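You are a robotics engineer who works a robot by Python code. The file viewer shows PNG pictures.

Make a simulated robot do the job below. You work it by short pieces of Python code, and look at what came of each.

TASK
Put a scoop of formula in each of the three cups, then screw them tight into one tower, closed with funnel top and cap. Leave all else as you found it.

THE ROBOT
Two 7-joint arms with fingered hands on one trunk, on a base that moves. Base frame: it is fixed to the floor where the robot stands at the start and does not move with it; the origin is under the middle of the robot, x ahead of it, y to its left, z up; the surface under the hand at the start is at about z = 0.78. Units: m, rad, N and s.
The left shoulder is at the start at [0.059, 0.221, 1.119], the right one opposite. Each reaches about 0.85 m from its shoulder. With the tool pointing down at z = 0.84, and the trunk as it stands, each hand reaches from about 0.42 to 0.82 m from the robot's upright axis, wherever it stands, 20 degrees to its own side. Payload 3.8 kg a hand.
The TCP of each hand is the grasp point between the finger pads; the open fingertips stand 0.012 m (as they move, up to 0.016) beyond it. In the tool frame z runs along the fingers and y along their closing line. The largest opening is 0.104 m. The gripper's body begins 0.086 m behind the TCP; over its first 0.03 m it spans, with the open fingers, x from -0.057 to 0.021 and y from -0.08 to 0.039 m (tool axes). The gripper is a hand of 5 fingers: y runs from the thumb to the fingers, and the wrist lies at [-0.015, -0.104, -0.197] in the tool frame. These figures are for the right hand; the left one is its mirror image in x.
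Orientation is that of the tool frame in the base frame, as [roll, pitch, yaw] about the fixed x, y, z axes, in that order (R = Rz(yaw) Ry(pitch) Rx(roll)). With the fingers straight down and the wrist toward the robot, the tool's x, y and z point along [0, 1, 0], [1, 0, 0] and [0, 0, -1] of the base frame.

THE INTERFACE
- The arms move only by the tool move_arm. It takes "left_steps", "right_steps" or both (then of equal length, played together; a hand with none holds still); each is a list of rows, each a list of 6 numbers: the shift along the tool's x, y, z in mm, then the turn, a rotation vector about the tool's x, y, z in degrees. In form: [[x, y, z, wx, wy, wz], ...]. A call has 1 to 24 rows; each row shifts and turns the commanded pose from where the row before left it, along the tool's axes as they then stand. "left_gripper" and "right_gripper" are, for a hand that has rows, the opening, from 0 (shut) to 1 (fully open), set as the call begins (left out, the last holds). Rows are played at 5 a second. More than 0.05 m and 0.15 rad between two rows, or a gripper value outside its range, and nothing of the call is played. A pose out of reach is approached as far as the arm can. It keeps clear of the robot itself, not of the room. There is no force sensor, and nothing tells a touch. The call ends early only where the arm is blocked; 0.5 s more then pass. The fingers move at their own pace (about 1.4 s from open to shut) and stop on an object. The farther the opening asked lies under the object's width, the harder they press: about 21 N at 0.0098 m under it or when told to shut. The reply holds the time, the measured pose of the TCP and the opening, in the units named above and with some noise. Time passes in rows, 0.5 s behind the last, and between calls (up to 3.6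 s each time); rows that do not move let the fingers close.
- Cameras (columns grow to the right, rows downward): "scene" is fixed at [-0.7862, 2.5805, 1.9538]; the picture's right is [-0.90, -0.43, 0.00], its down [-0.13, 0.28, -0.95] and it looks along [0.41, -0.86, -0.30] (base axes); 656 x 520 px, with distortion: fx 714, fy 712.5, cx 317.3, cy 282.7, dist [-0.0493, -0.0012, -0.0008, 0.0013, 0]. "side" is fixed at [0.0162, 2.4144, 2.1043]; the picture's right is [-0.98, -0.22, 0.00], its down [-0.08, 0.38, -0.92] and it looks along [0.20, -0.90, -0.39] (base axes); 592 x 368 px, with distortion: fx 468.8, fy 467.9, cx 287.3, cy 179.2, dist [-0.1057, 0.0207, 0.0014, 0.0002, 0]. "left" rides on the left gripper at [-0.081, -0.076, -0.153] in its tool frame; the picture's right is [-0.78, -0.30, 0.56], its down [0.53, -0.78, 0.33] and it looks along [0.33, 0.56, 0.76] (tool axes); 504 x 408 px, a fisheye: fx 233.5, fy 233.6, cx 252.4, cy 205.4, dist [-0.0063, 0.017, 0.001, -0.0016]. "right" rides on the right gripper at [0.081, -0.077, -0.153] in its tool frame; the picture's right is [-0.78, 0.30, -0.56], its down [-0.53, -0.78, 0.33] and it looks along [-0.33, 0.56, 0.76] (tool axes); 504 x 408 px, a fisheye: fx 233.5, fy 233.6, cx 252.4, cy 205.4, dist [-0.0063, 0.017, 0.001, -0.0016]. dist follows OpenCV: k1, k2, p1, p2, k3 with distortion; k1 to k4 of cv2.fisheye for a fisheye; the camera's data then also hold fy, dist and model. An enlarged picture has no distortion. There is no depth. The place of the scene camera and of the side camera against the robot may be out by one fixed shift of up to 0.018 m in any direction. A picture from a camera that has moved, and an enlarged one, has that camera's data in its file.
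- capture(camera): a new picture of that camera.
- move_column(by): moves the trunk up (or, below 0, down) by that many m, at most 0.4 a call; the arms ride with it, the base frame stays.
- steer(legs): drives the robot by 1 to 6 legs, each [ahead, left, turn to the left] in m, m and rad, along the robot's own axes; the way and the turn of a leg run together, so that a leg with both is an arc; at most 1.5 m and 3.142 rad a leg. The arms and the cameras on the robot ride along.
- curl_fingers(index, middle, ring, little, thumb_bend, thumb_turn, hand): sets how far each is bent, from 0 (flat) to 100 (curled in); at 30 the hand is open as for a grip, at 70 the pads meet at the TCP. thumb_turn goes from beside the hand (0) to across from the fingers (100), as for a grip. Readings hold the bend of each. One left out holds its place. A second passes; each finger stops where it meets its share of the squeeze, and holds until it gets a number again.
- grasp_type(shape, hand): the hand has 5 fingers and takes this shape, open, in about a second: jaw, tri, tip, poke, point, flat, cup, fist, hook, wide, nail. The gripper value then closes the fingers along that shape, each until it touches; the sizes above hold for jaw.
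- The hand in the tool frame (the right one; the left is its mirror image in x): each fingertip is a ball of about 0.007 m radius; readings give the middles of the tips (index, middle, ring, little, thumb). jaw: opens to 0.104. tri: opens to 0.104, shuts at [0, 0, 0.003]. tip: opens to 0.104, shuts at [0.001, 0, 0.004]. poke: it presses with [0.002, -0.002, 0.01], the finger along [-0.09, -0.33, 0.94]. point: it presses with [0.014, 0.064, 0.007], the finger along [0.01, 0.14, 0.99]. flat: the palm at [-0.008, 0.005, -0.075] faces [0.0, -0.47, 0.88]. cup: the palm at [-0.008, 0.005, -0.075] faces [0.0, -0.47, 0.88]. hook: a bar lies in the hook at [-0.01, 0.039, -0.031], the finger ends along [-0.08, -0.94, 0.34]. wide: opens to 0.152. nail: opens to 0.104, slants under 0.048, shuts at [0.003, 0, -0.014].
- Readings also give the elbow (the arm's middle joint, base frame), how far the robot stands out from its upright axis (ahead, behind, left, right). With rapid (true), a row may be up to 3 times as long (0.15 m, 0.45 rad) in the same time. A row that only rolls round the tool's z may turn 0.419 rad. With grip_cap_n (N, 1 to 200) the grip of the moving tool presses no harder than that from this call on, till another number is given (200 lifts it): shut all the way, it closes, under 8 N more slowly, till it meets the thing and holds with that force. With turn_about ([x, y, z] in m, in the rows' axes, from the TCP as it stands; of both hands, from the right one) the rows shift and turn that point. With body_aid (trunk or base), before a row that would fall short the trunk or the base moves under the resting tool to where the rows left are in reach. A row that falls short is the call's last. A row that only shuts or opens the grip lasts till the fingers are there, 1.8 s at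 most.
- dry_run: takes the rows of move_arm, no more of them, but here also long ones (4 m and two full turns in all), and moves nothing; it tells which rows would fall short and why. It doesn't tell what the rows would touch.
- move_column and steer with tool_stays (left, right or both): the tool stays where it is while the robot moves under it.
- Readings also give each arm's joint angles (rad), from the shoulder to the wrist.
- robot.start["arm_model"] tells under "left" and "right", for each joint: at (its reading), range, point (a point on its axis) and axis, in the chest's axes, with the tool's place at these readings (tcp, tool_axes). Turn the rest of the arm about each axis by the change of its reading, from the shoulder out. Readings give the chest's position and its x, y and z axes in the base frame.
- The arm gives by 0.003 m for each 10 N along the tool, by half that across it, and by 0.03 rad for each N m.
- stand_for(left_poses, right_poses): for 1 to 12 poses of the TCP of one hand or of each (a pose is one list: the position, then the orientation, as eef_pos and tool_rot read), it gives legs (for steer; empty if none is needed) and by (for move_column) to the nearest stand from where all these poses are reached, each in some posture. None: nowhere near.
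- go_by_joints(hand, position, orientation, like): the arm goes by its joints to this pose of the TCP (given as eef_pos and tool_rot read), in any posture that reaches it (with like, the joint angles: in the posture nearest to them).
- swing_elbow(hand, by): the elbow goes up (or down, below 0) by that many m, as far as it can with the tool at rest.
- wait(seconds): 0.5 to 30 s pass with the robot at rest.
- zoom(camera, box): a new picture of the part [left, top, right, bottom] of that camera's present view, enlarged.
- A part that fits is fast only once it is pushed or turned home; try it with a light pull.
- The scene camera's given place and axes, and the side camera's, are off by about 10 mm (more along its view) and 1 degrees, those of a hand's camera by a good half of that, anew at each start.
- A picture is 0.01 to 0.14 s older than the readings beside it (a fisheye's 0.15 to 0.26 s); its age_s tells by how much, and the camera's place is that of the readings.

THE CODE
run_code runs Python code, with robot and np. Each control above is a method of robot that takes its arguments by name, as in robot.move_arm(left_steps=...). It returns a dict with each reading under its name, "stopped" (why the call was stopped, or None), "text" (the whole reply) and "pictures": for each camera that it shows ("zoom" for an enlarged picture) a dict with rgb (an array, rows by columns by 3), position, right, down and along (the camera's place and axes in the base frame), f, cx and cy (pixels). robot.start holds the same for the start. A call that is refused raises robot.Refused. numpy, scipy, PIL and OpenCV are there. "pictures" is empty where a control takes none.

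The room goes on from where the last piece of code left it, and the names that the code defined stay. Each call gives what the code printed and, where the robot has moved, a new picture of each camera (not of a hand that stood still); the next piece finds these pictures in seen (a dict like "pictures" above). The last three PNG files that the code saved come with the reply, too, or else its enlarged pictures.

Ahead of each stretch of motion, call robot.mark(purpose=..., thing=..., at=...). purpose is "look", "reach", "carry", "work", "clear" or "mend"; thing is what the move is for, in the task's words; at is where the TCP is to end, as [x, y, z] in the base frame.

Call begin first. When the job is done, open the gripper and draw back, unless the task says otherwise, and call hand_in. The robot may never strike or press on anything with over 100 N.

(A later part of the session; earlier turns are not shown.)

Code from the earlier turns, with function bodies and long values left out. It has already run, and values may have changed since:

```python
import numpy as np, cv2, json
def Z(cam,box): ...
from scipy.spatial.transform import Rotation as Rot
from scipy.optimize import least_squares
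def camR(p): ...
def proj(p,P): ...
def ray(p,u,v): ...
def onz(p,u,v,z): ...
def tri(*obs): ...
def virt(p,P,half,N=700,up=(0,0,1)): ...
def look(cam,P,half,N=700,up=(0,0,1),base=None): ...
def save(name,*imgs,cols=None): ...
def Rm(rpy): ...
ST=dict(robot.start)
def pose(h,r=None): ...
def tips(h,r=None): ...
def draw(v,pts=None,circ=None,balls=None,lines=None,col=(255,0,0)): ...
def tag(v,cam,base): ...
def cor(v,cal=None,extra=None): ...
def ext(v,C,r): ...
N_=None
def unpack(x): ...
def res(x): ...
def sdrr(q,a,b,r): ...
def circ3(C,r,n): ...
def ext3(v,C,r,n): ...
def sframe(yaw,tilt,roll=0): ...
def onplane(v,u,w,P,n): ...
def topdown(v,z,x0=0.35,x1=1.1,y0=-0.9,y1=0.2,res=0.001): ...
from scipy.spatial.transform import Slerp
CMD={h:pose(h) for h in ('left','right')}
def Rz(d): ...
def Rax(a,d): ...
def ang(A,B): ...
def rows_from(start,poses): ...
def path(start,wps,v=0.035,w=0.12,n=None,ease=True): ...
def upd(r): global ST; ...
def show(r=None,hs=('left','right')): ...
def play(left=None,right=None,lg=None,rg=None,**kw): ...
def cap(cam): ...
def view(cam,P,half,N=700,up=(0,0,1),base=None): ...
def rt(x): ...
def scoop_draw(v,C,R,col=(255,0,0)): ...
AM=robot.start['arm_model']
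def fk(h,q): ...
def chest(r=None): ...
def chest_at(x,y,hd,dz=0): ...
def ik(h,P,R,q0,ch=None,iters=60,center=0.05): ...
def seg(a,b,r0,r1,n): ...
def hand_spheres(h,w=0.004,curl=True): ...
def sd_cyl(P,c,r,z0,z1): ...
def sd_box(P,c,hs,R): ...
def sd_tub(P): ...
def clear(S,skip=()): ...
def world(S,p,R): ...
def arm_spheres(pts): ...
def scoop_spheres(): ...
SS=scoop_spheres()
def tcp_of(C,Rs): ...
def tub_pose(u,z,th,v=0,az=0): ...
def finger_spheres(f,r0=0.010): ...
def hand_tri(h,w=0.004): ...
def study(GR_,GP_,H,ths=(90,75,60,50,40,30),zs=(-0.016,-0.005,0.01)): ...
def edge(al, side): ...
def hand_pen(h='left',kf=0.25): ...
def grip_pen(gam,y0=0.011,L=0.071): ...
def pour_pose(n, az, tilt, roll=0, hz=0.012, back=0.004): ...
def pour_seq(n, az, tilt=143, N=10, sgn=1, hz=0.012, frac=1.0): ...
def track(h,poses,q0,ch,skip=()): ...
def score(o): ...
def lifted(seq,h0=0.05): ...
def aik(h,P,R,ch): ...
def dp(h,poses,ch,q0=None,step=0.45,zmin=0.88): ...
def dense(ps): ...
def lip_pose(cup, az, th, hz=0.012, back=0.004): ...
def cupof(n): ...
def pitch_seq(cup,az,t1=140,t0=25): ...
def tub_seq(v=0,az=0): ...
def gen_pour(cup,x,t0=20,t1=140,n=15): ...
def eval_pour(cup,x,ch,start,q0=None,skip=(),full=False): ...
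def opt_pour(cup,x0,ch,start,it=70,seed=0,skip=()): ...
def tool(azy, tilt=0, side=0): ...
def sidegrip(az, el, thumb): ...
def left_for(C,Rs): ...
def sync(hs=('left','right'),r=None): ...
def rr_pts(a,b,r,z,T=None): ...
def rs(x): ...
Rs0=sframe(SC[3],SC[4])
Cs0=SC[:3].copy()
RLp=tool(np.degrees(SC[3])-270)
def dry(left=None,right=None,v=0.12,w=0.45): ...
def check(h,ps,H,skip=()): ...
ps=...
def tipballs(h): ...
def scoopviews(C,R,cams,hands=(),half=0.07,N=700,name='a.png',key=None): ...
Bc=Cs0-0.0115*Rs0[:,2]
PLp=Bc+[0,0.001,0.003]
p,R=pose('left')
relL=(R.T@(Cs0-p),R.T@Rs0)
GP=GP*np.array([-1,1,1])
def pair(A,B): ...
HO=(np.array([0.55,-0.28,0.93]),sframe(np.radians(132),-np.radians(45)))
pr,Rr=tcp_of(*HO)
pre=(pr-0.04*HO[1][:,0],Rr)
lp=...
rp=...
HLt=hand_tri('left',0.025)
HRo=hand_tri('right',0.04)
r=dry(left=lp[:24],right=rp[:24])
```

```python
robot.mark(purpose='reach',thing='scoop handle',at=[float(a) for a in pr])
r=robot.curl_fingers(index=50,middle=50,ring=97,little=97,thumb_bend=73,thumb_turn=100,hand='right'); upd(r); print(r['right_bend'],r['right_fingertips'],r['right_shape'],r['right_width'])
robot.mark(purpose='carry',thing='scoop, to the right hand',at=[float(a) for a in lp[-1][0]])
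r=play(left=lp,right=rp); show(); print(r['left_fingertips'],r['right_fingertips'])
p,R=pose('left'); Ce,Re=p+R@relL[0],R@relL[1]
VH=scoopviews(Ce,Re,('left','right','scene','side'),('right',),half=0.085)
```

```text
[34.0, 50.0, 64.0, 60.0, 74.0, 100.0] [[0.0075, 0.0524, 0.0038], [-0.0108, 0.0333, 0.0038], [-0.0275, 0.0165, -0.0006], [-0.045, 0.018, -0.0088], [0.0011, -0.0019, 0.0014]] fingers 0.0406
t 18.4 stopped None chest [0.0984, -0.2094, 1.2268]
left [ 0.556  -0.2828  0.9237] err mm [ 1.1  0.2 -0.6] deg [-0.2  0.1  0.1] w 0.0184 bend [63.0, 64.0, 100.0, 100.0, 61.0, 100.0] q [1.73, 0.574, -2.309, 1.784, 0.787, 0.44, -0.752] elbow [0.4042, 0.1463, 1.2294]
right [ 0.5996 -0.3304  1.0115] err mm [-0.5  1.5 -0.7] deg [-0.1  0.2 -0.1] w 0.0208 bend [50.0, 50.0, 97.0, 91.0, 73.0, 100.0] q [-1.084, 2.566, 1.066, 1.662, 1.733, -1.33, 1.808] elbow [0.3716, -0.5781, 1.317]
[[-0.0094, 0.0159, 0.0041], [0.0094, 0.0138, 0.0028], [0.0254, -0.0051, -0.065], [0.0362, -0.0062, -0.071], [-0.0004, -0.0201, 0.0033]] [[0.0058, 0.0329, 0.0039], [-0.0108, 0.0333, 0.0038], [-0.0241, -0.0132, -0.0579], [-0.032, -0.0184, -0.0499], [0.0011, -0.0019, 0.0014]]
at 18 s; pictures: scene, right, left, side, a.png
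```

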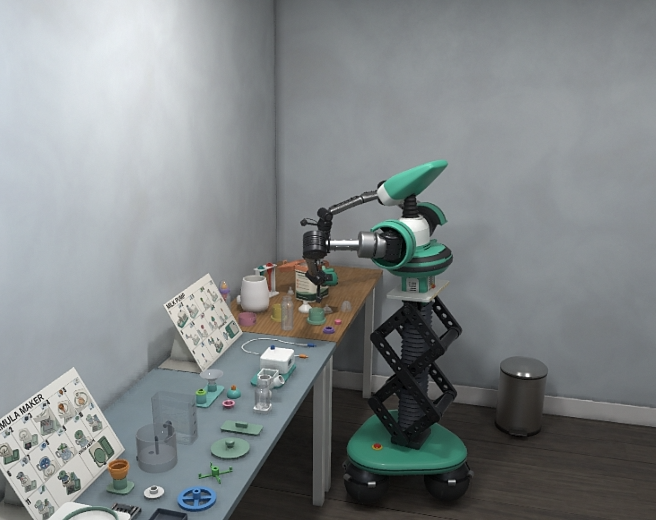

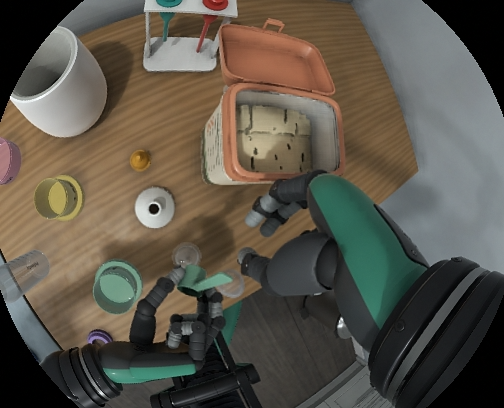

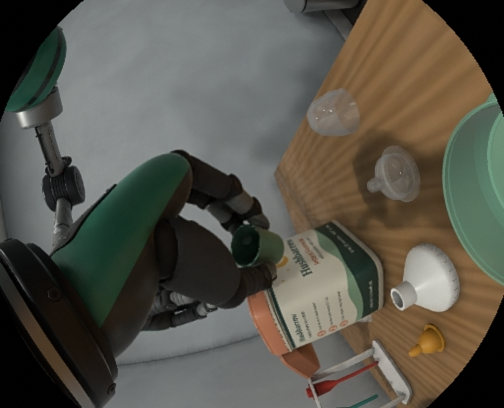

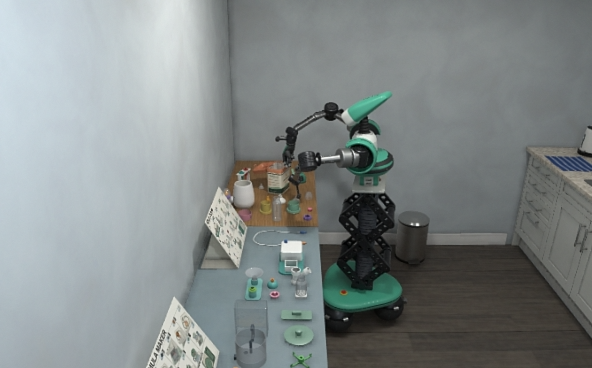

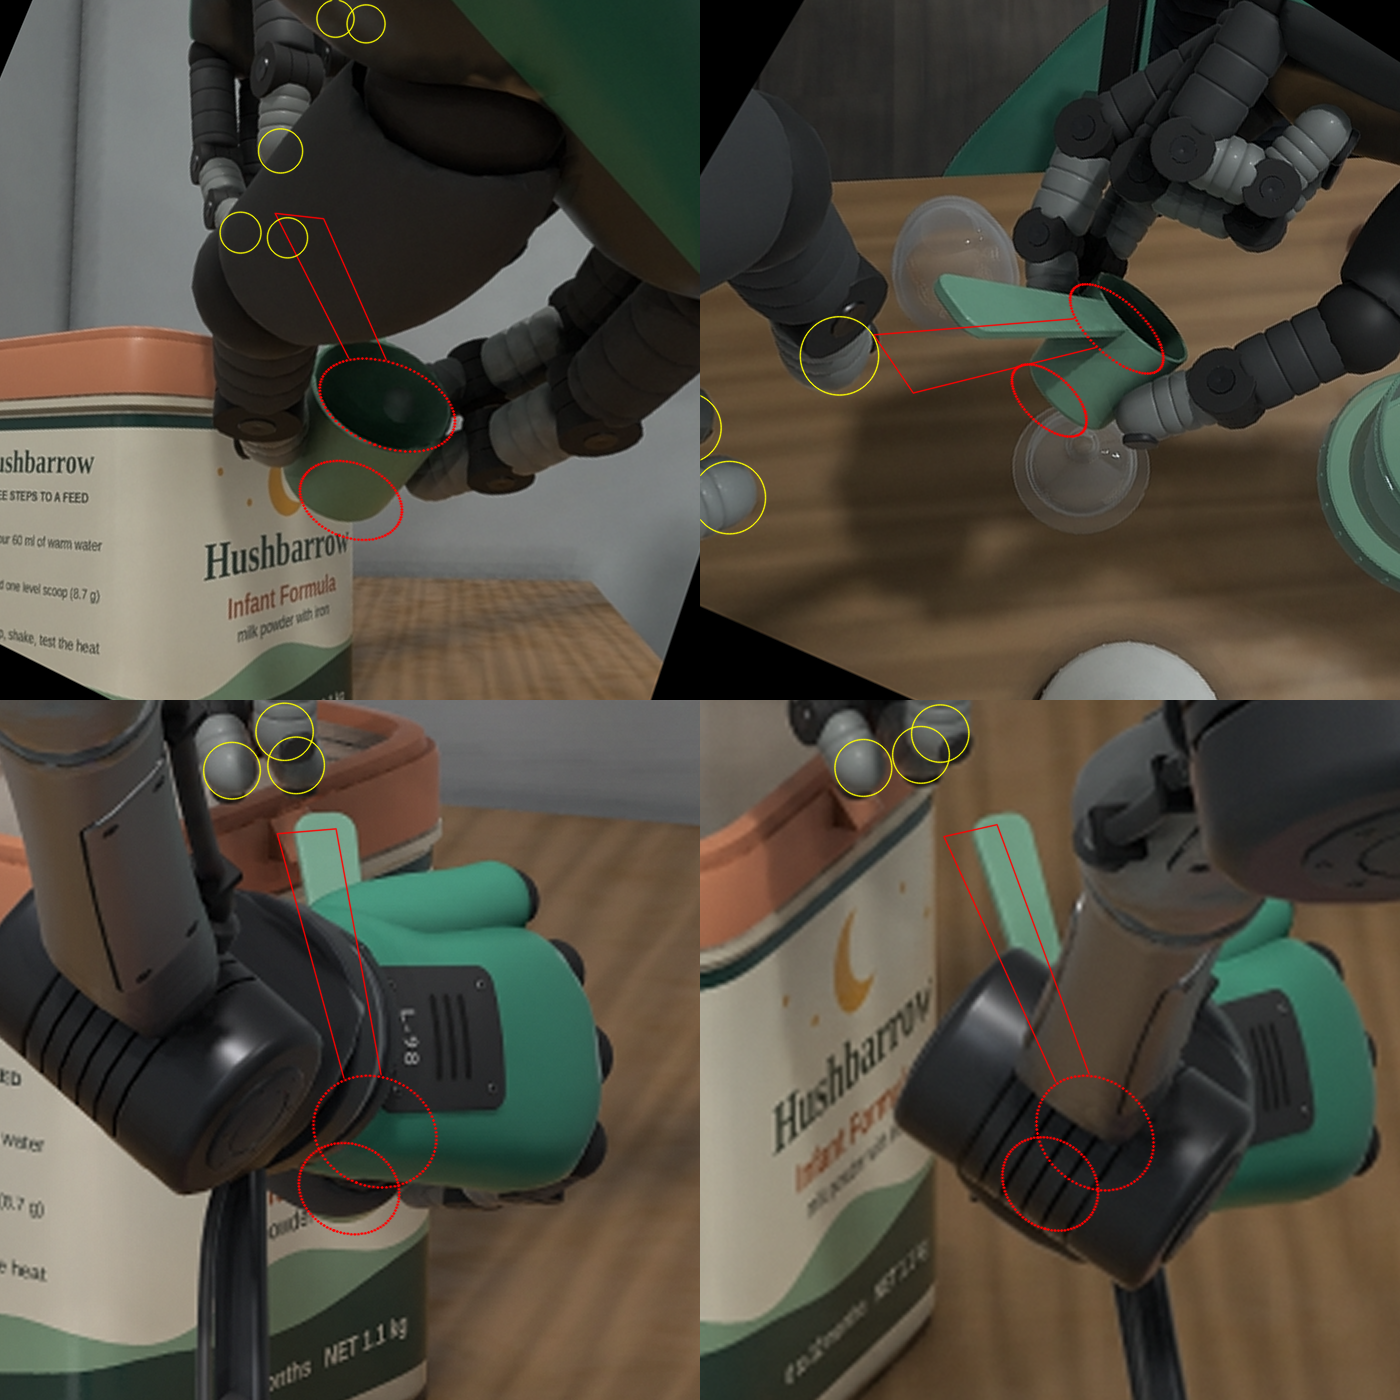

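```python
def gridim(v,step=50):
    im=v['rgb'].copy() if 'im' not in v else v['im'].copy(); H,W=im.shape[:2]
    for x in range(0,W,step):
        for y in range(0,H,step): cv2.drawMarker(im,(x,y),(255,255,0) if x%100==0 and y%100==0 else (0,255,255),cv2.MARKER_CROSS,5,1)
    return im
def bright(v,g=0.6):
    w=dict(v); w['rgb']=(255*(v['rgb']/255.)**g).astype(np.uint8); return w
vL=view('left',Ce-0.012*Re[:,2],0.035,N=800); vR=view('right',Ce-0.035*Re[:,0],0.04,N=800)
vC=view('scene',Ce-0.07*Re[:,0],0.04,N=800); vS=view('side',Ce-0.07*Re[:,0],0.04,N=800)
save('a.png',*[bright(v) for v in (vL,vR,vC,vS)],cols=2)
```

```text
at 18 s; pictures: a.png
```

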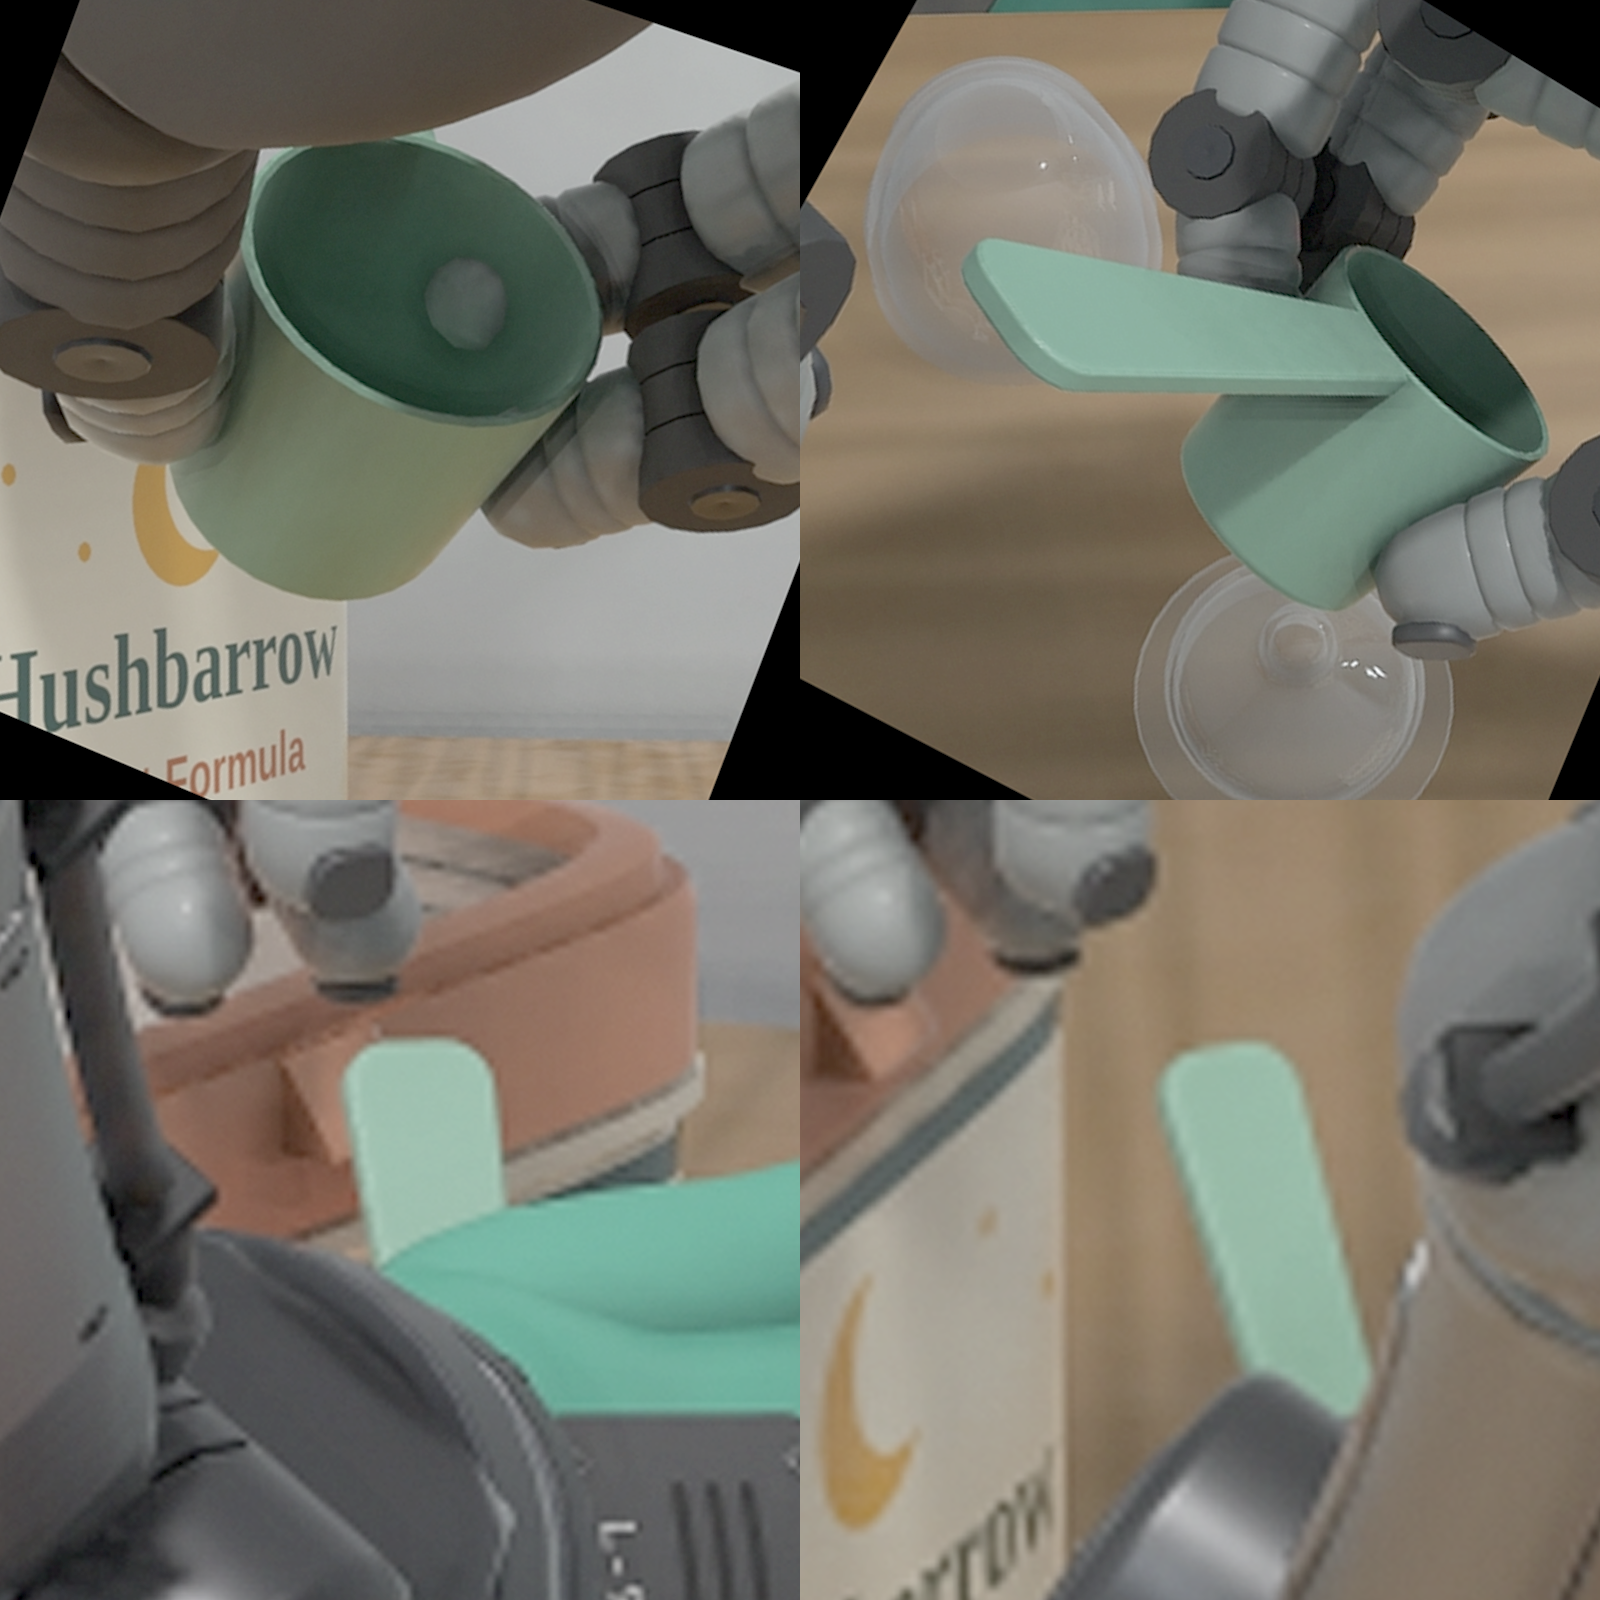

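```python
RB,RBB,DP,LH=0.0155,0.0130,0.0302,0.0817
def fit_scoop(C0,R0_,obs,prior=0.02):
    def f(x):
        C=C0+x[:3]; R=R0_@Rot.from_rotvec(x[3:6]).as_matrix(); o=[]
        for v,kind,val,sig in obs:
            v=cor(v); k=v['f']/np.linalg.norm(C-v['position'])*sig
            if kind in('rim','bot'):
                e=ext3(v,C,RB,R[:,2]) if kind=='rim' else ext3(v,C-DP*R[:,2],RBB,R[:,2]); o+=[(e[i]-val[i])/k for i in range(4) if val[i] is not None]
            elif kind=='end': o+=list((proj(v,C-LH*R[:,0])[0]-val)/k)
            elif kind=='pt': o+=list((proj(v,C+R@val[0])[0]-val[1])/k)
            elif kind=='line':
                a,b=proj(v,C+np.array(val[0])@R.T); n=np.array([b[1]-a[1],a[0]-b[0]]); n/=np.linalg.norm(n); o+=[(np.array(u)-a)@n/k for u in val[1]]
        return np.r_[o,x[:3]/prior,x[3:]/(prior*20)]
    s=least_squares(f,np.zeros(6),x_scale=[0.001]*3+[0.02]*3); print('res',np.round(s.fun[:-6],1))
    return C0+s.x[:3],R0_@Rot.from_rotvec(s.x[3:6]).as_matrix()
EDGEP=[[-0.016,0.0047,0],[-0.078,0.0075,0]]; EDGEM=[[-0.016,-0.0047,0],[-0.078,-0.0075,0]]
Ch,Rh=fit_scoop(Ce,Re,[(vL,'rim',[243,603,135,425],0.001),(vL,'bot',[169,N_,N_,601],0.001),(vR,'rim',[535,749,247,462],0.0005),(vR,'bot',[381,N_,N_,610],0.0005),(vR,'end',[212,310],0.0005),(vC,'end',[420,240],0.001),(vS,'end',[426,245],0.001)])
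print(Ch,Ch-Ce,np.degrees(Rot.from_matrix(Re.T@Rh).as_rotvec()),'sx',Rh[:,0],'sz',Rh[:,2])
save('a.png',*[draw({**cor(v),'im':scoop_draw(cor(bright(v)),Ch,Rh)},balls=tipballs('right')+tipballs('left'),col=(255,255,0)) for v in (vL,vR,vC,vS)],cols=2)
p,R=pose('right'); vh=view('right',p+R@[0,0.012,-0.02],0.05,N=800,up=-R[:,2]); vh2=view('side',p+R@[0,0.0,-0.04],0.07,N=800); save('b.png',bright(vh),bright(vh2))
pr,Rr=tcp_of(Ch,Rh); print(pr,pair(world(HLt,*pose('left')),world(hand_pen('right'),pr,Rr)),clear(world(HRo,pr,Rr)))
```

```text
res [ 1.5  1.4 -1.1 -1.3  1.4 -0.1  1.3 -0.5  0.9 -0.3 -0.6  1.8 -0.1  0.  -0.3  0.3  0.4  0.5]
[ 0.5487 -0.2738  0.9319] [-0.0024  0.006   0.0026] [-2.0413  7.9359 -1.3616] sx [-0.3854  0.4627 -0.7984] sz [-0.5593  0.571   0.6009]
[ 0.5732 -0.3     0.9915] 0.036103039224036675 (0.0589, 'tub')
at 18 s; pictures: a.png, b.png
```

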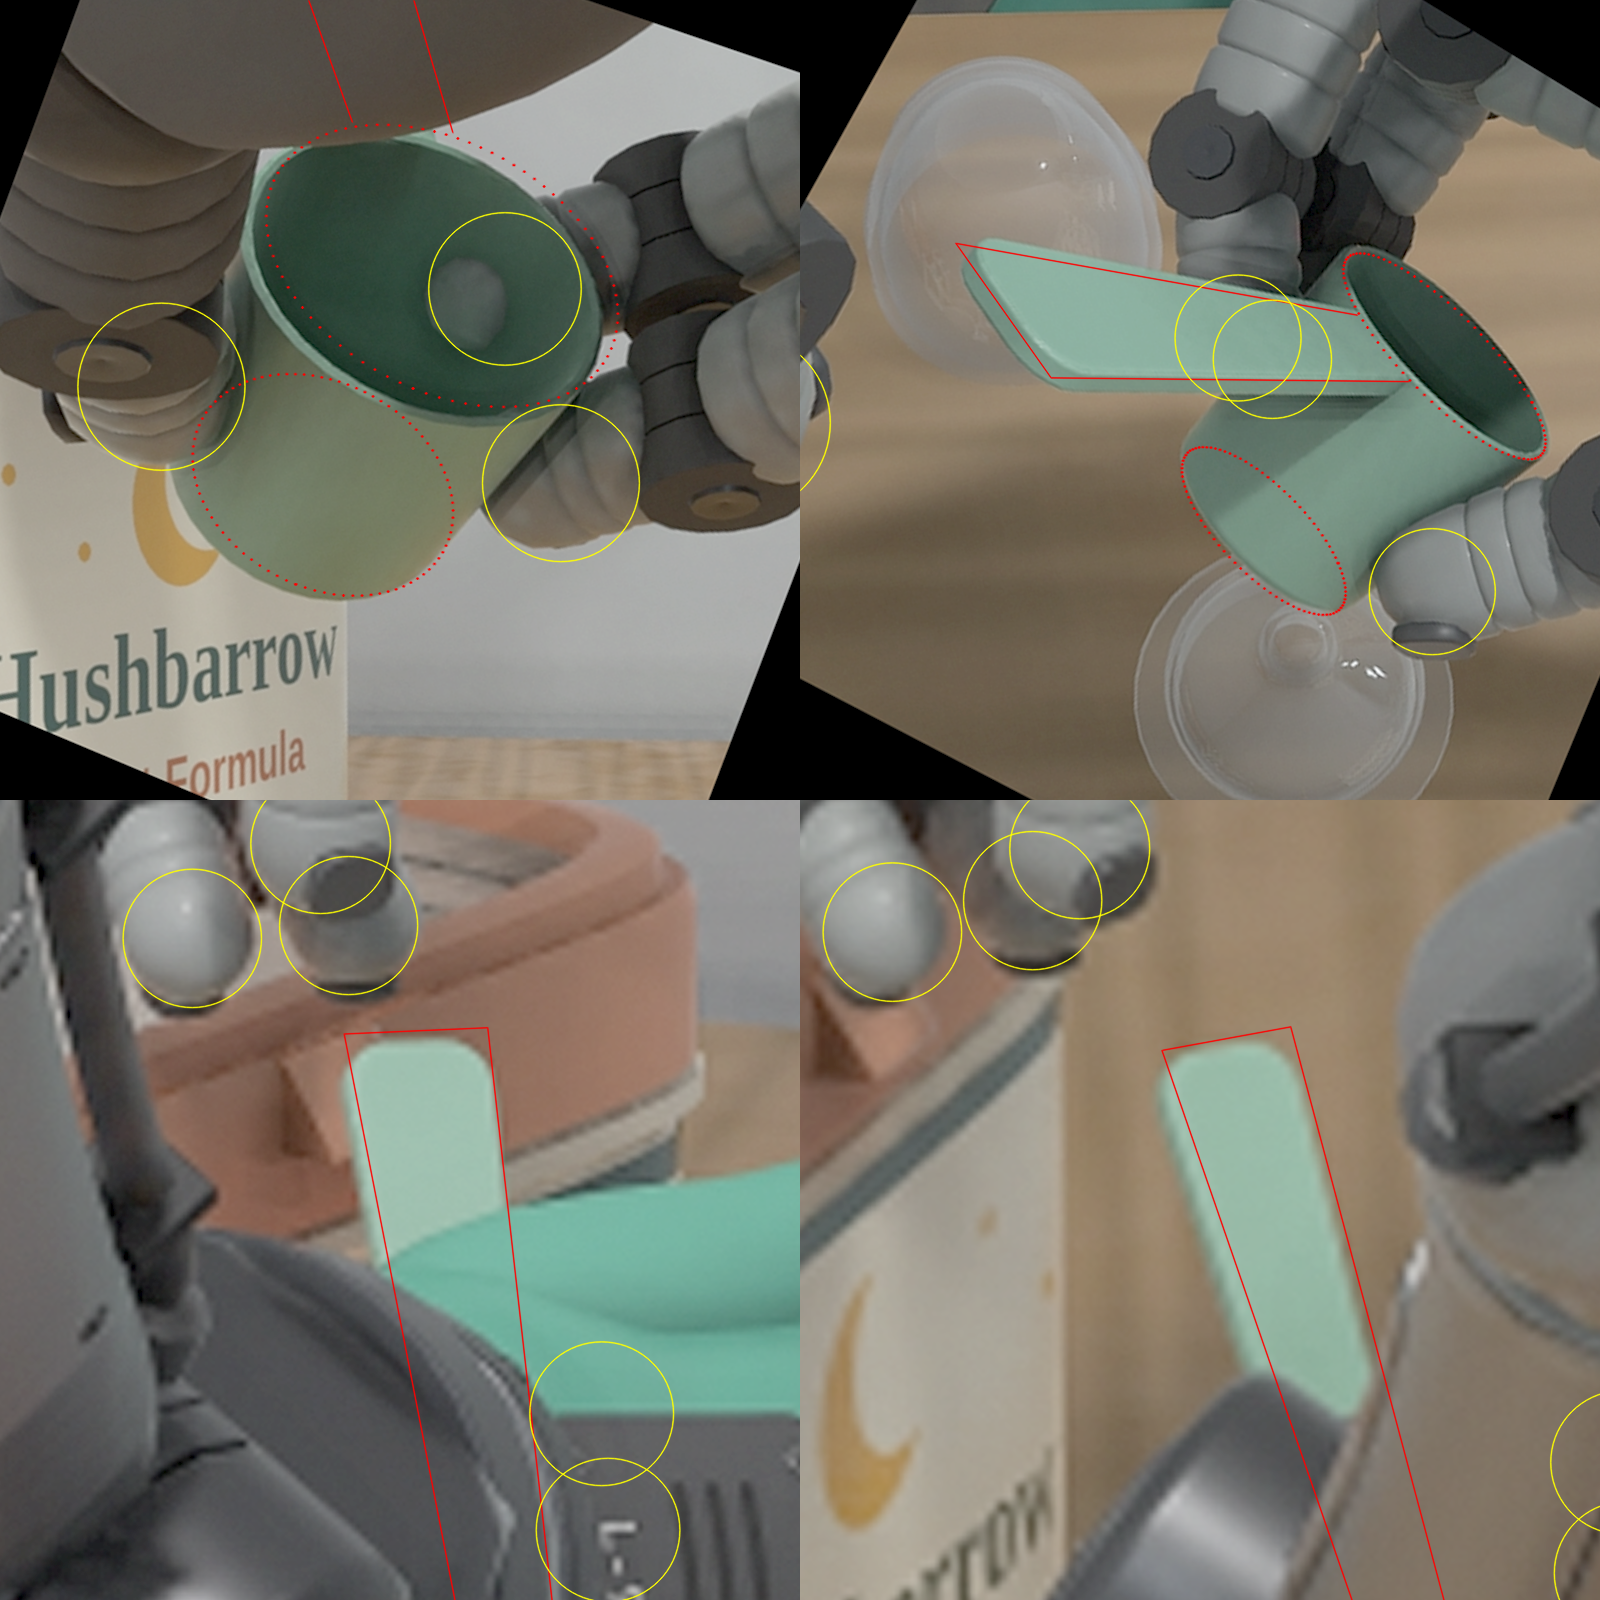

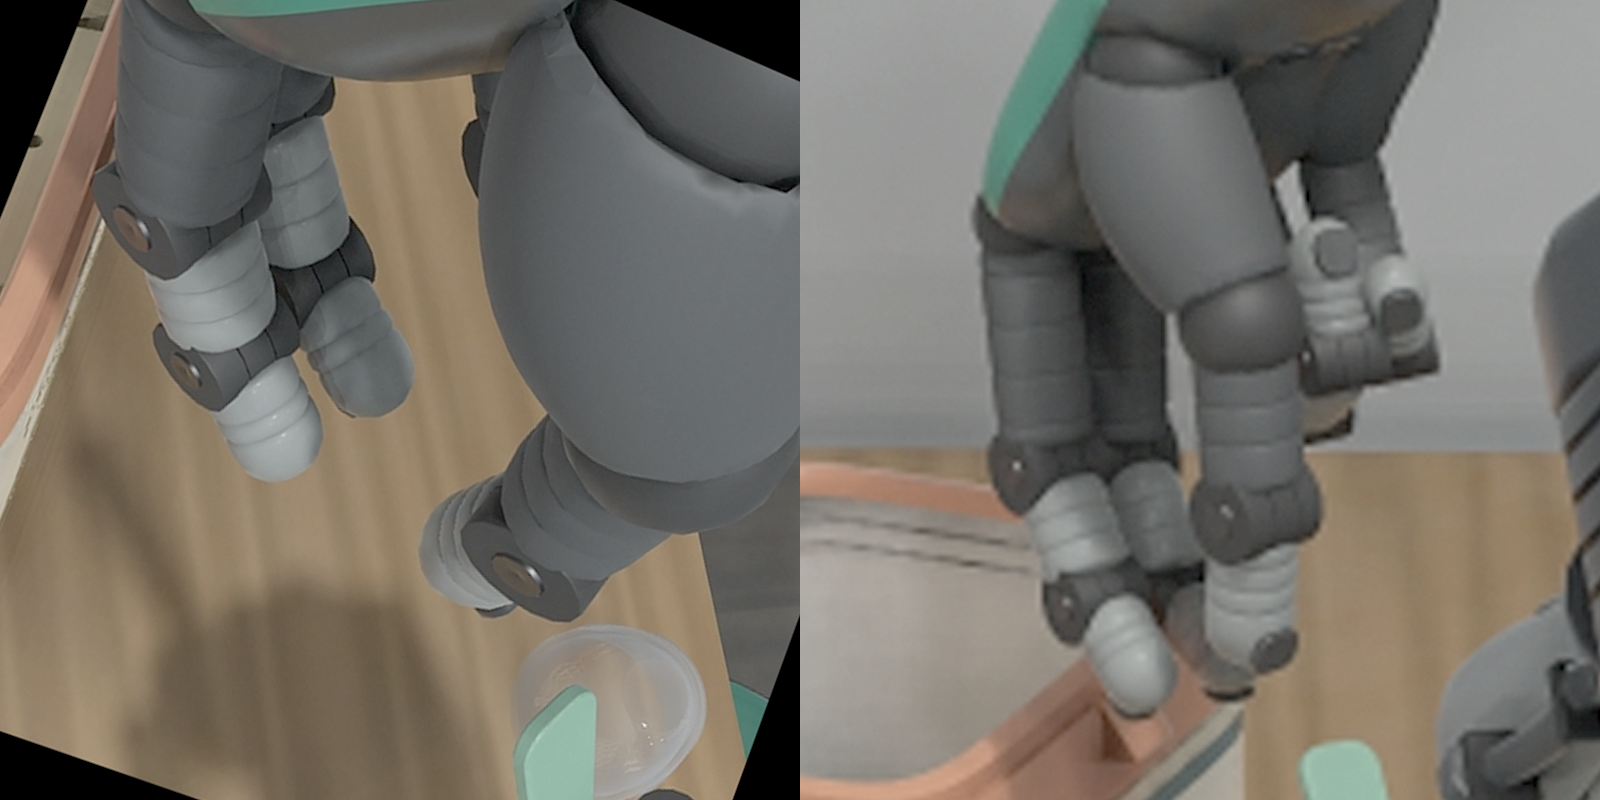

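```python
p,R=pose('right'); a,b=cor(vh),cor(vh2)
for n,ua_,ub in [('idxPIP',(133,230),(218,468)),('idxDIP',(187,370),(267,605)),('thIP',(517,573),(428,515)),('midDIP',(325,278),(372,585)),('thMCP',(665,470),(443,320)),('idxtip',(272,435),(335,672)),('midtip',(365,372),(408,648))]:
    X,e=tri((a,*ua_),(b,*ub)); print(n,(X-p)@R,e)
```

```text
idxPIP [ 0.0153  0.0432 -0.0374] [0.0003, 0.0003]
idxDIP [ 0.013   0.0408 -0.0118] [0.0007, 0.0007]
thIP [ 0.0075 -0.0151 -0.0184] [0.0003, 0.0003]
midDIP [-0.0103  0.0414 -0.0119] [0.0023, 0.0023]
thMCP [ 0.0045 -0.0301 -0.0498] [0.0006, 0.0006]
idxtip [0.0058 0.034  0.0025] [0.0013, 0.0013]
midtip [-0.0098  0.0328  0.0008] [0.0022, 0.0022]
at 18 s; pictures: none, as the robot has not moved
```

```python
g=np.radians(18); sx_=np.array([0,-np.sin(g),np.cos(g)]); sz_=np.array([0,-np.cos(g),-np.sin(g)])
GR=np.array([sx_,np.cross(sz_,sx_),sz_]).T; GP=np.array([-0.0025,0.0105,0.0015])+(LH-0.013)*sx_+0.0015*sz_
sync(('right',)); pr,Rr=tcp_of(Ch,Rh)
ps=path(CMD['right'],[(pr-0.024*Rh[:,0],Rr),(pr,Rr)],v=0.014,w=0.07)
robot.mark(purpose='reach',thing='scoop handle',at=[float(a) for a in pr])
r=play(right=ps); show()
vR=view('right',Ch-0.055*Rh[:,0],0.045,N=800); vC=view('scene',Ch-0.07*Rh[:,0],0.04,N=800); vS=view('side',Ch-0.07*Rh[:,0],0.04,N=800)
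save('a.png',*[draw({**cor(v),'im':scoop_draw(cor(bright(v)),Ch,Rh)},balls=tipballs('right'),col=(255,255,0)) for v in (vR,vC,vS)],cols=2)
print((tips('right')-Ch)@Rh)
```

```text
t 19.8 stopped None chest [0.096, -0.211, 1.2334]
left [ 0.5556 -0.283   0.9238] err mm [ 0.7  0.  -0.5] deg [-0.2  0.1  0.1] w 0.0184 bend [63.0, 64.0, 100.0, 100.0, 61.0, 100.0] q [1.709, 0.567, -2.307, 1.765, 0.789, 0.449, -0.759] elbow [0.4084, 0.1417, 1.2283]
right [ 0.574  -0.3037  1.0025] err mm [ 2.7 -5.8 11.7] deg [-0.1 -0.1 -0.1] w 0.0208 bend [50.0, 50.0, 97.0, 96.0, 73.0, 100.0] q [-1.18, 2.566, 1.178, 1.838, 1.477, -1.407, 2.054] elbow [0.3755, -0.5735, 1.3049]
[[-0.0864 -0.0068 -0.0213]
 [-0.0867  0.0098 -0.0216]
 [-0.1308  0.023   0.0418]
 [-0.1358  0.0343  0.0433]
 [-0.078  -0.0021  0.0126]]
at 20 s; pictures: scene, right, side, a.png
```

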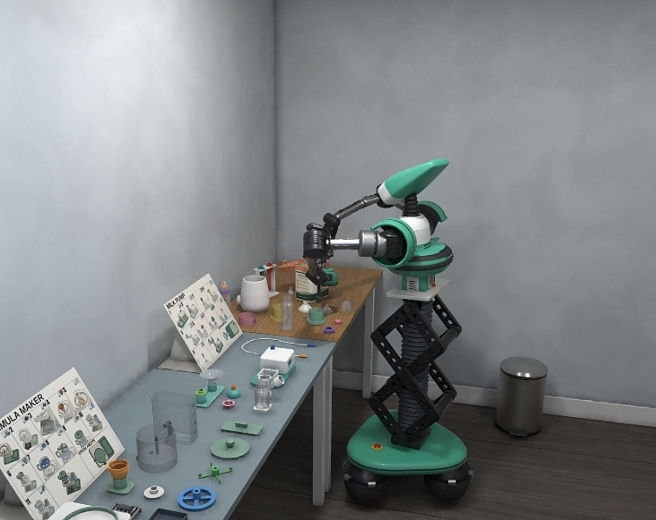

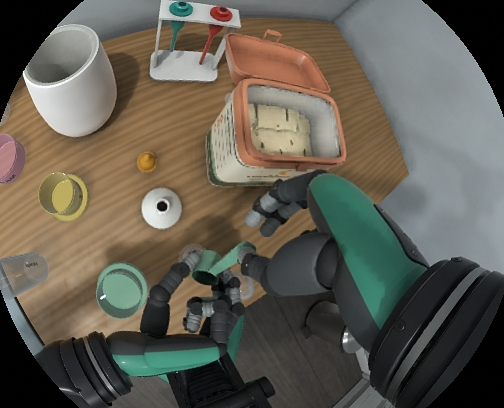

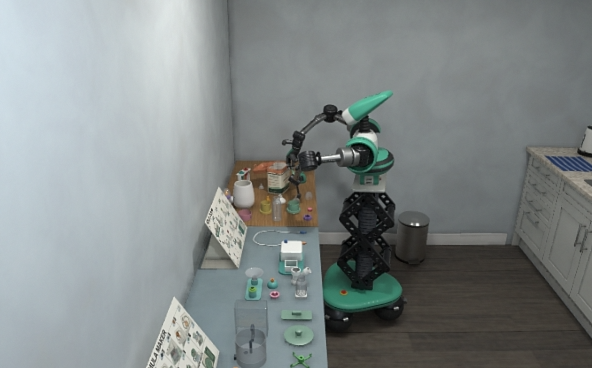

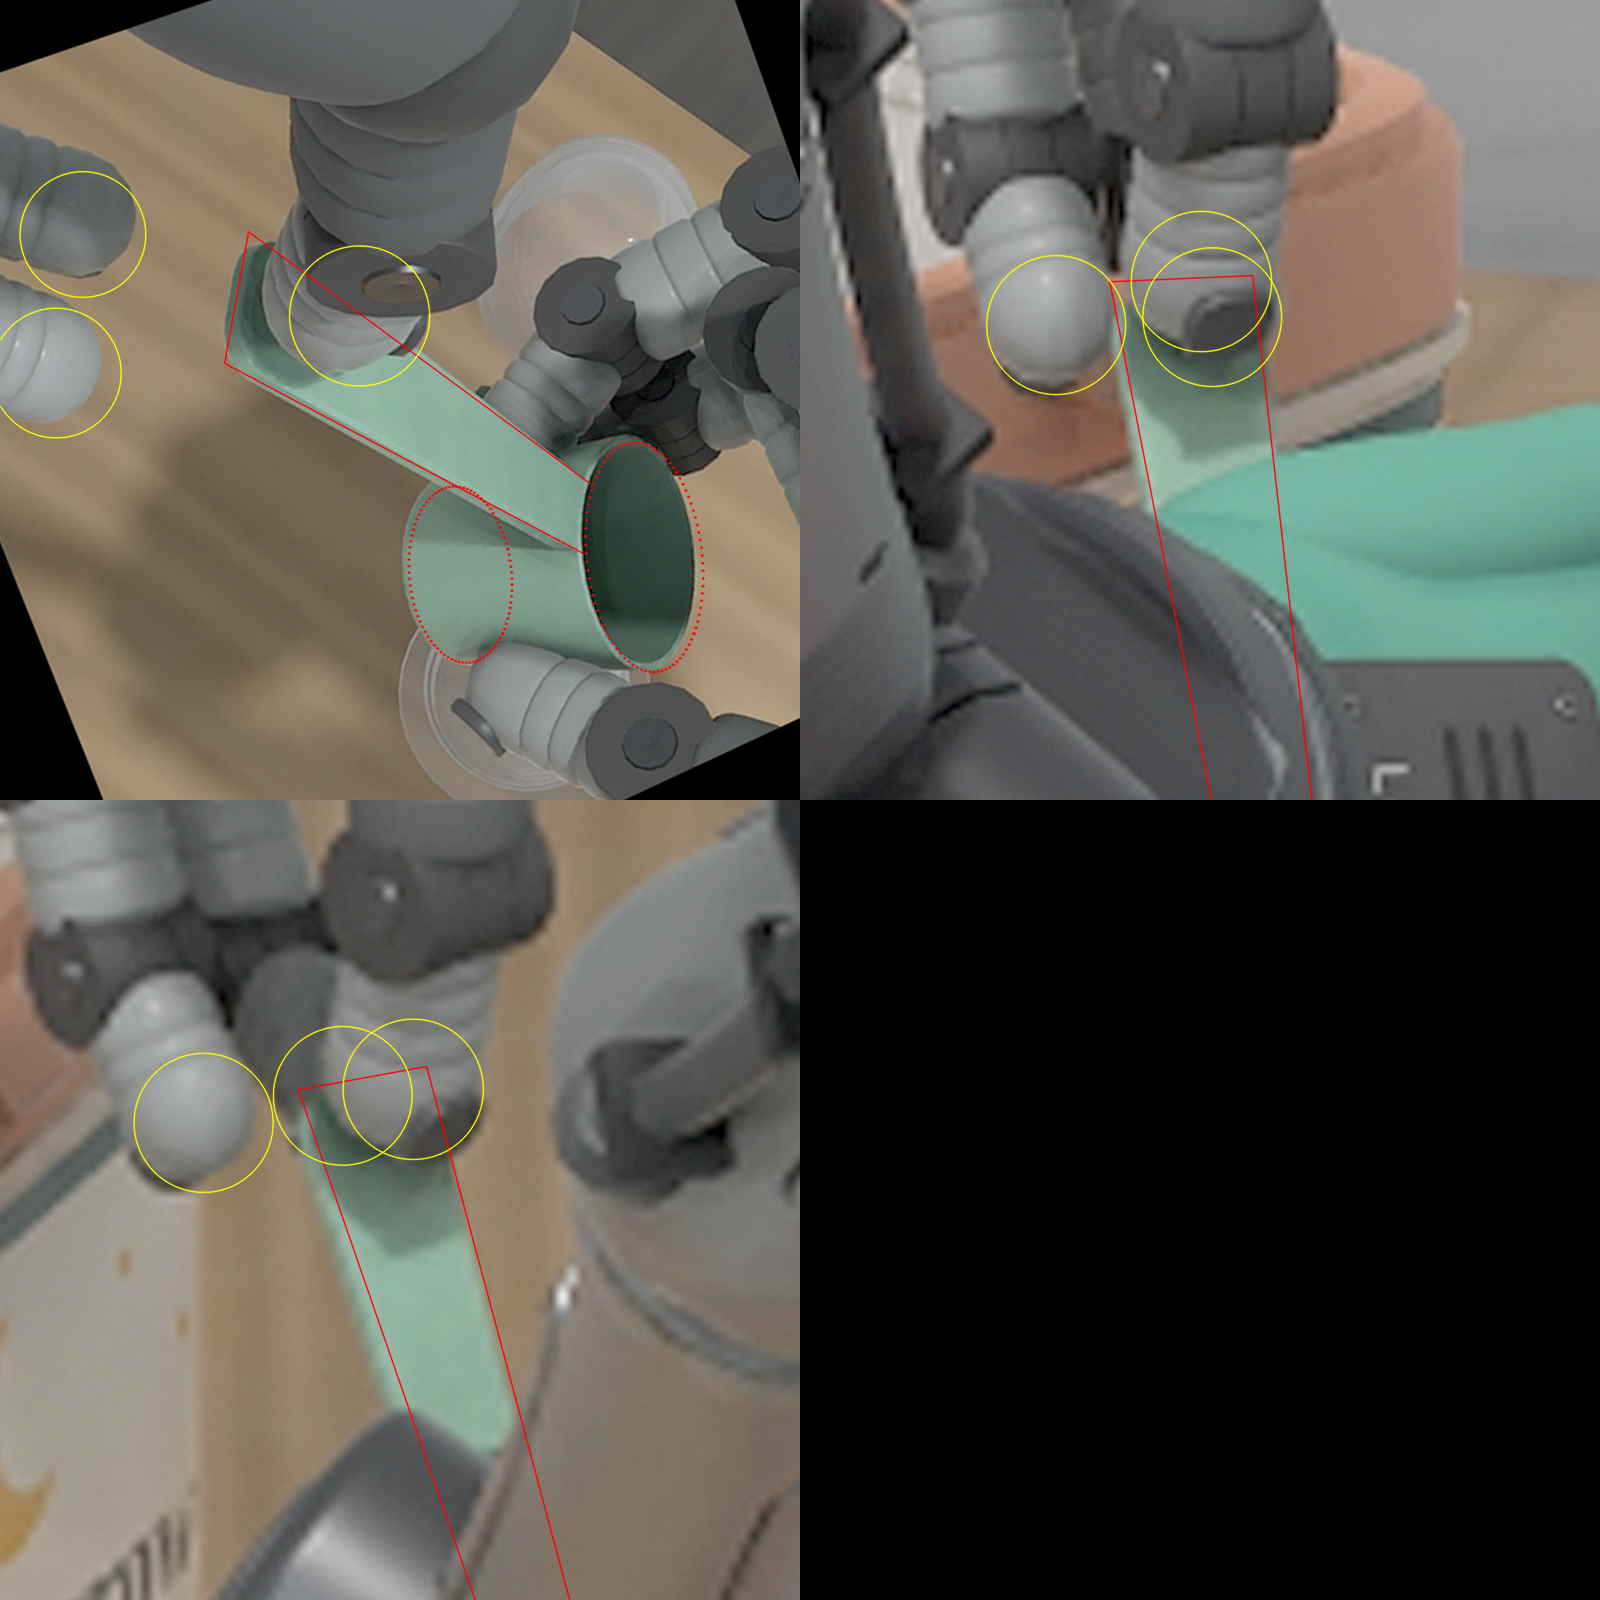

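```python
print(r['text']); print(len(ps))
A,B=world(HLt,*pose('left')),world(hand_pen('right'),*pose('right')); print(pair(A,B))
```

```text
t: 19.8
left_eef_pos: [0.5556, -0.283, 0.9238]
left_tool_rot: [3.141, -1.154, -0.835]
left_width: 0.0184
left_shape: tri
left_bend: [63.0, 64.0, 100.0, 100.0, 61.0, 100.0]
left_fingertips: [[-0.0094, 0.0159, 0.0041], [0.0094, 0.0138, 0.0028], [0.0254, -0.0051, -0.065], [0.0362, -0.0062, -0.071], [-0.0004, -0.0201, 0.0033]]
left_joint angles: [1.709, 0.567, -2.307, 1.765, 0.789, 0.449, -0.759]
left_elbow: [0.4084, 0.1417, 1.2283]
right_eef_pos: [0.574, -0.3037, 1.0025]
right_tool_rot: [-2.813, -0.038, 0.745]
right_width: 0.0208
right_shape: fingers
right_bend: [50.0, 50.0, 97.0, 96.0, 73.0, 100.0]
right_fingertips: [[0.0058, 0.0329, 0.0039], [-0.0108, 0.0333, 0.0038], [-0.0241, -0.0132, -0.0579], [-0.0354, -0.0131, -0.0631], [0.0011, -0.0019, 0.0014]]
right_joint angles: [-1.18, 2.566, 1.178, 1.838, 1.477, -1.407, 2.054]
right_elbow: [0.3755, -0.5735, 1.3049]
right hand out of reach, approached as far as the arm can: row 5 (row 5: joint 1, 2 at its end (1 is at the shoulder); short by 0.008 m and 0.0 rad)
right joints allow a turn about the tool's z of: [0.0, -1.396]
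trunk travel left (down, up): [-0.299, 0.157]
robot x, y, heading: [0.11, -0.2128, -0.023]
stands out: [0.525, 0.39, 0.438, 0.429]
chest position: [0.096, -0.211, 1.2334]
chest axes: [[0.9978, -0.0223, -0.0627], [0.0223, 0.9998, 0.0002], [0.0626, -0.0016, 0.998]]
6
0.0433126673538788
at 20 s; pictures: none, as the robot has not moved
```

```python
sync(); ch=chest(); qR=np.array(ST['right_joint angles'])
Q,m=aik('right',*pose('right'),ch); print(np.round(np.c_[Q,m.min(1)][::2],2))
# which simple rule does the controller follow?
def sim(h,start,poses,q0,ch,W=None,bias=None,k=0.0,sub=2):
    c,C=ch; q=np.array(q0,float); rg=np.array(AM[h]['range']); out=[]; W=np.ones(7) if W is None else np.array(W)
    for P,R in poses:
        Pd=C.T@(np.array(P)-c); Rd=C.T@R
        for it in range(6):
            p,Rc,pts,axs=fk(h,q); e=np.r_[Pd-p,0.25*Rot.from_matrix(Rd@Rc.T).as_rotvec()]; J=np.r_[np.cross(axs,p-pts).T,0.25*axs.T]
            w=W.copy()
            for _ in range(3):
                Ji=(w[:,None]*J.T)@np.linalg.inv((J*w)@J.T+1e-5*np.eye(6)); dq=Ji@e
                if bias is not None and it<2: dq=dq+(np.eye(7)-Ji@J)@(k*w*(bias-q))
                bad=((q+dq<rg[:,0])|(q+dq>rg[:,1]))&(w>0)
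                if not bad.any(): break
                q[bad]=np.clip(q+dq,rg[:,0],rg[:,1])[bad]; w[bad]=0
            q=np.clip(q+dq,rg[:,0],rg[:,1])
        p,Rc,pts,axs=fk(h,q); out.append(np.r_[q,pts[3]@C.T+c,np.linalg.norm(Pd-p)])
    return np.array(out)
qs0=[-0.471,2.016,0.513,1.363,1.939,-0.937,0.026]
print(sim('right',None,rp,qs0,ch)[::3]); print('real [-1.084 2.566 1.066 1.662 1.733 -1.33 1.808]')
print(sim('left',None,lp,[1.079,-0.23,-1.574,0.984,0.997,-0.74,0.075],ch)[::3]); print('real [1.73 0.574 -2.309 1.784 0.787 0.44 -0.752]')
```

```text
[[ 2.45  0.18 -2.56  1.83  2.01 -0.88  1.96  0.35 -0.48  1.42  0.01]
 [ 2.38  0.28 -2.47  1.83  1.89 -0.98  2.    0.36 -0.5   1.41  0.1 ]
 [ 2.29  0.36 -2.36  1.83  1.78 -1.08  2.03  0.36 -0.52  1.39  0.2 ]
 [ 2.2   0.44 -2.25  1.83  1.68 -1.18  2.05  0.37 -0.54  1.36  0.32]
 [ 2.09  0.51 -2.12  1.83  1.58 -1.29  2.06  0.37 -0.56  1.34  0.44]
 [ 1.97  0.56 -1.98  1.83  1.49 -1.39  2.06  0.38 -0.57  1.31  0.58]
 [ 1.84  0.6  -1.83  1.83  1.4  -1.49  2.04  0.38 -0.58  1.28  0.51]
 [ 1.7   0.62 -1.68  1.83  1.31 -1.6   2.02  0.38 -0.59  1.25  0.41]
 [ 1.56  0.63 -1.51  1.83  1.21 -1.7   1.99  0.38 -0.59  1.21  0.31]
 [ 1.42  0.61 -1.35  1.83  1.11 -1.79  1.95  0.38 -0.58  1.18  0.21]
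 [ 1.29  0.58 -1.2   1.83  1.01 -1.88  1.89  0.38 -0.57  1.15  0.12]
 [ 1.16  0.53 -1.06  1.83  0.89 -1.97  1.83  0.37 -0.56  1.12  0.04]
 [ 2.41  0.23 -2.51  1.83 -1.2   0.93 -1.16  0.35 -0.49  1.42  0.05]
 [ 2.34  0.32 -2.42  1.83 -1.31  1.03 -1.12  0.36 -0.51  1.4   0.15]
 [ 2.25  0.4  -2.31  1.83 -1.42  1.13 -1.1   0.37 -0.53  1.37  0.26]
 [ 2.15  0.48 -2.19  1.83 -1.51  1.23 -1.08  0.37 -0.55  1.35  0.38]
 [ 2.04  0.54 -2.05  1.83 -1.61  1.34 -1.08  0.38 -0.57  1.32  0.51]
 [ 1.91  0.58 -1.91  1.83 -1.7   1.44 -1.09  0.38 -0.58  1.29  0.56]
 [ 1.77  0.61 -1.76  1.83 -1.79  1.55 -1.11  0.38 -0.58  1.26  0.46]
 [ 1.63  0.63 -1.59  1.83 -1.88  1.65 -1.14  0.38 -0.59  1.23  0.36]
 [ 1.49  0.62 -1.43  1.83 -1.98  1.75 -1.17  0.38 -0.58  1.2   0.26]
 [ 1.35  0.6  -1.28  1.83 -2.08  1.84 -1.22  0.38 -0.58  1.17  0.17]
 [ 1.22  0.55 -1.13  1.83 -2.19  1.93 -1.28  0.37 -0.57  1.14  0.08]]
[[-0.487   2.0346  0.5038  1.3804  1.9318 -0.9209  0.0784  0.222  -0.6898  1.3398  0.    ]
 [-0.4705  2.1423  0.4499  1.5176  1.8701 -0.923   0.4323  0.2341 -0.6739  1.3629  0.    ]
 [-0.5019  2.2831  0.4408  1.6087  1.872  -0.9402  0.7589  0.2558 -0.6485  1.3861  0.    ]
 [-0.5607  2.4275  0.4667  1.6546  1.9185 -0.9636  1.0322  0.282  -0.6175  1.4019  0.    ]
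 [-0.6272  2.563   0.5073  1.6782  1.9793 -0.9784  1.2644  0.3079 -0.5845  1.4093  0.    ]
 [-0.8132  2.5656  0.7382  1.6765  1.8752 -1.1235  1.5364  0.3379 -0.5799  1.3781  0.    ]
 [-1.0666  2.5656  1.024   1.6526  1.7404 -1.295   1.7732  0.368  -0.576   1.3277  0.    ]]
real [-1.084 2.566 1.066 1.662 1.733 -1.33 1.808]
[[ 1.0882 -0.2204 -1.568   1.0078  0.999  -0.7534  0.0849  0.3766 -0.0887  1.0868  0.    ]
 [ 1.207  -0.0189 -1.4957  1.3593  1.0242 -0.921   0.1888  0.4059 -0.0316  1.1127  0.    ]
 [ 1.2212  0.2242 -1.5103  1.6365  0.9749 -0.837   0.0566  0.4089  0.0395  1.1161  0.    ]
 [ 1.2256  0.4411 -1.563   1.8182  0.9346 -0.6317 -0.2115  0.3968  0.1015  1.1217  0.    ]
 [ 1.2929  0.6149 -1.689   1.8982  1.0438 -0.3495 -0.6031  0.3833  0.1484  1.1426  0.    ]
 [ 1.9151  0.3914 -2.4857  1.8778  1.5419  0.4086 -0.9786  0.415   0.0979  1.2856  0.    ]
 [ 1.8876  0.3884 -2.555   1.7804  1.2189  0.6008 -0.9766  0.4164  0.0986  1.2768  0.    ]]
real [1.73 0.574 -2.309 1.784 0.787 0.44 -0.752]
at 20 s; pictures: none, as the robot has not moved
```

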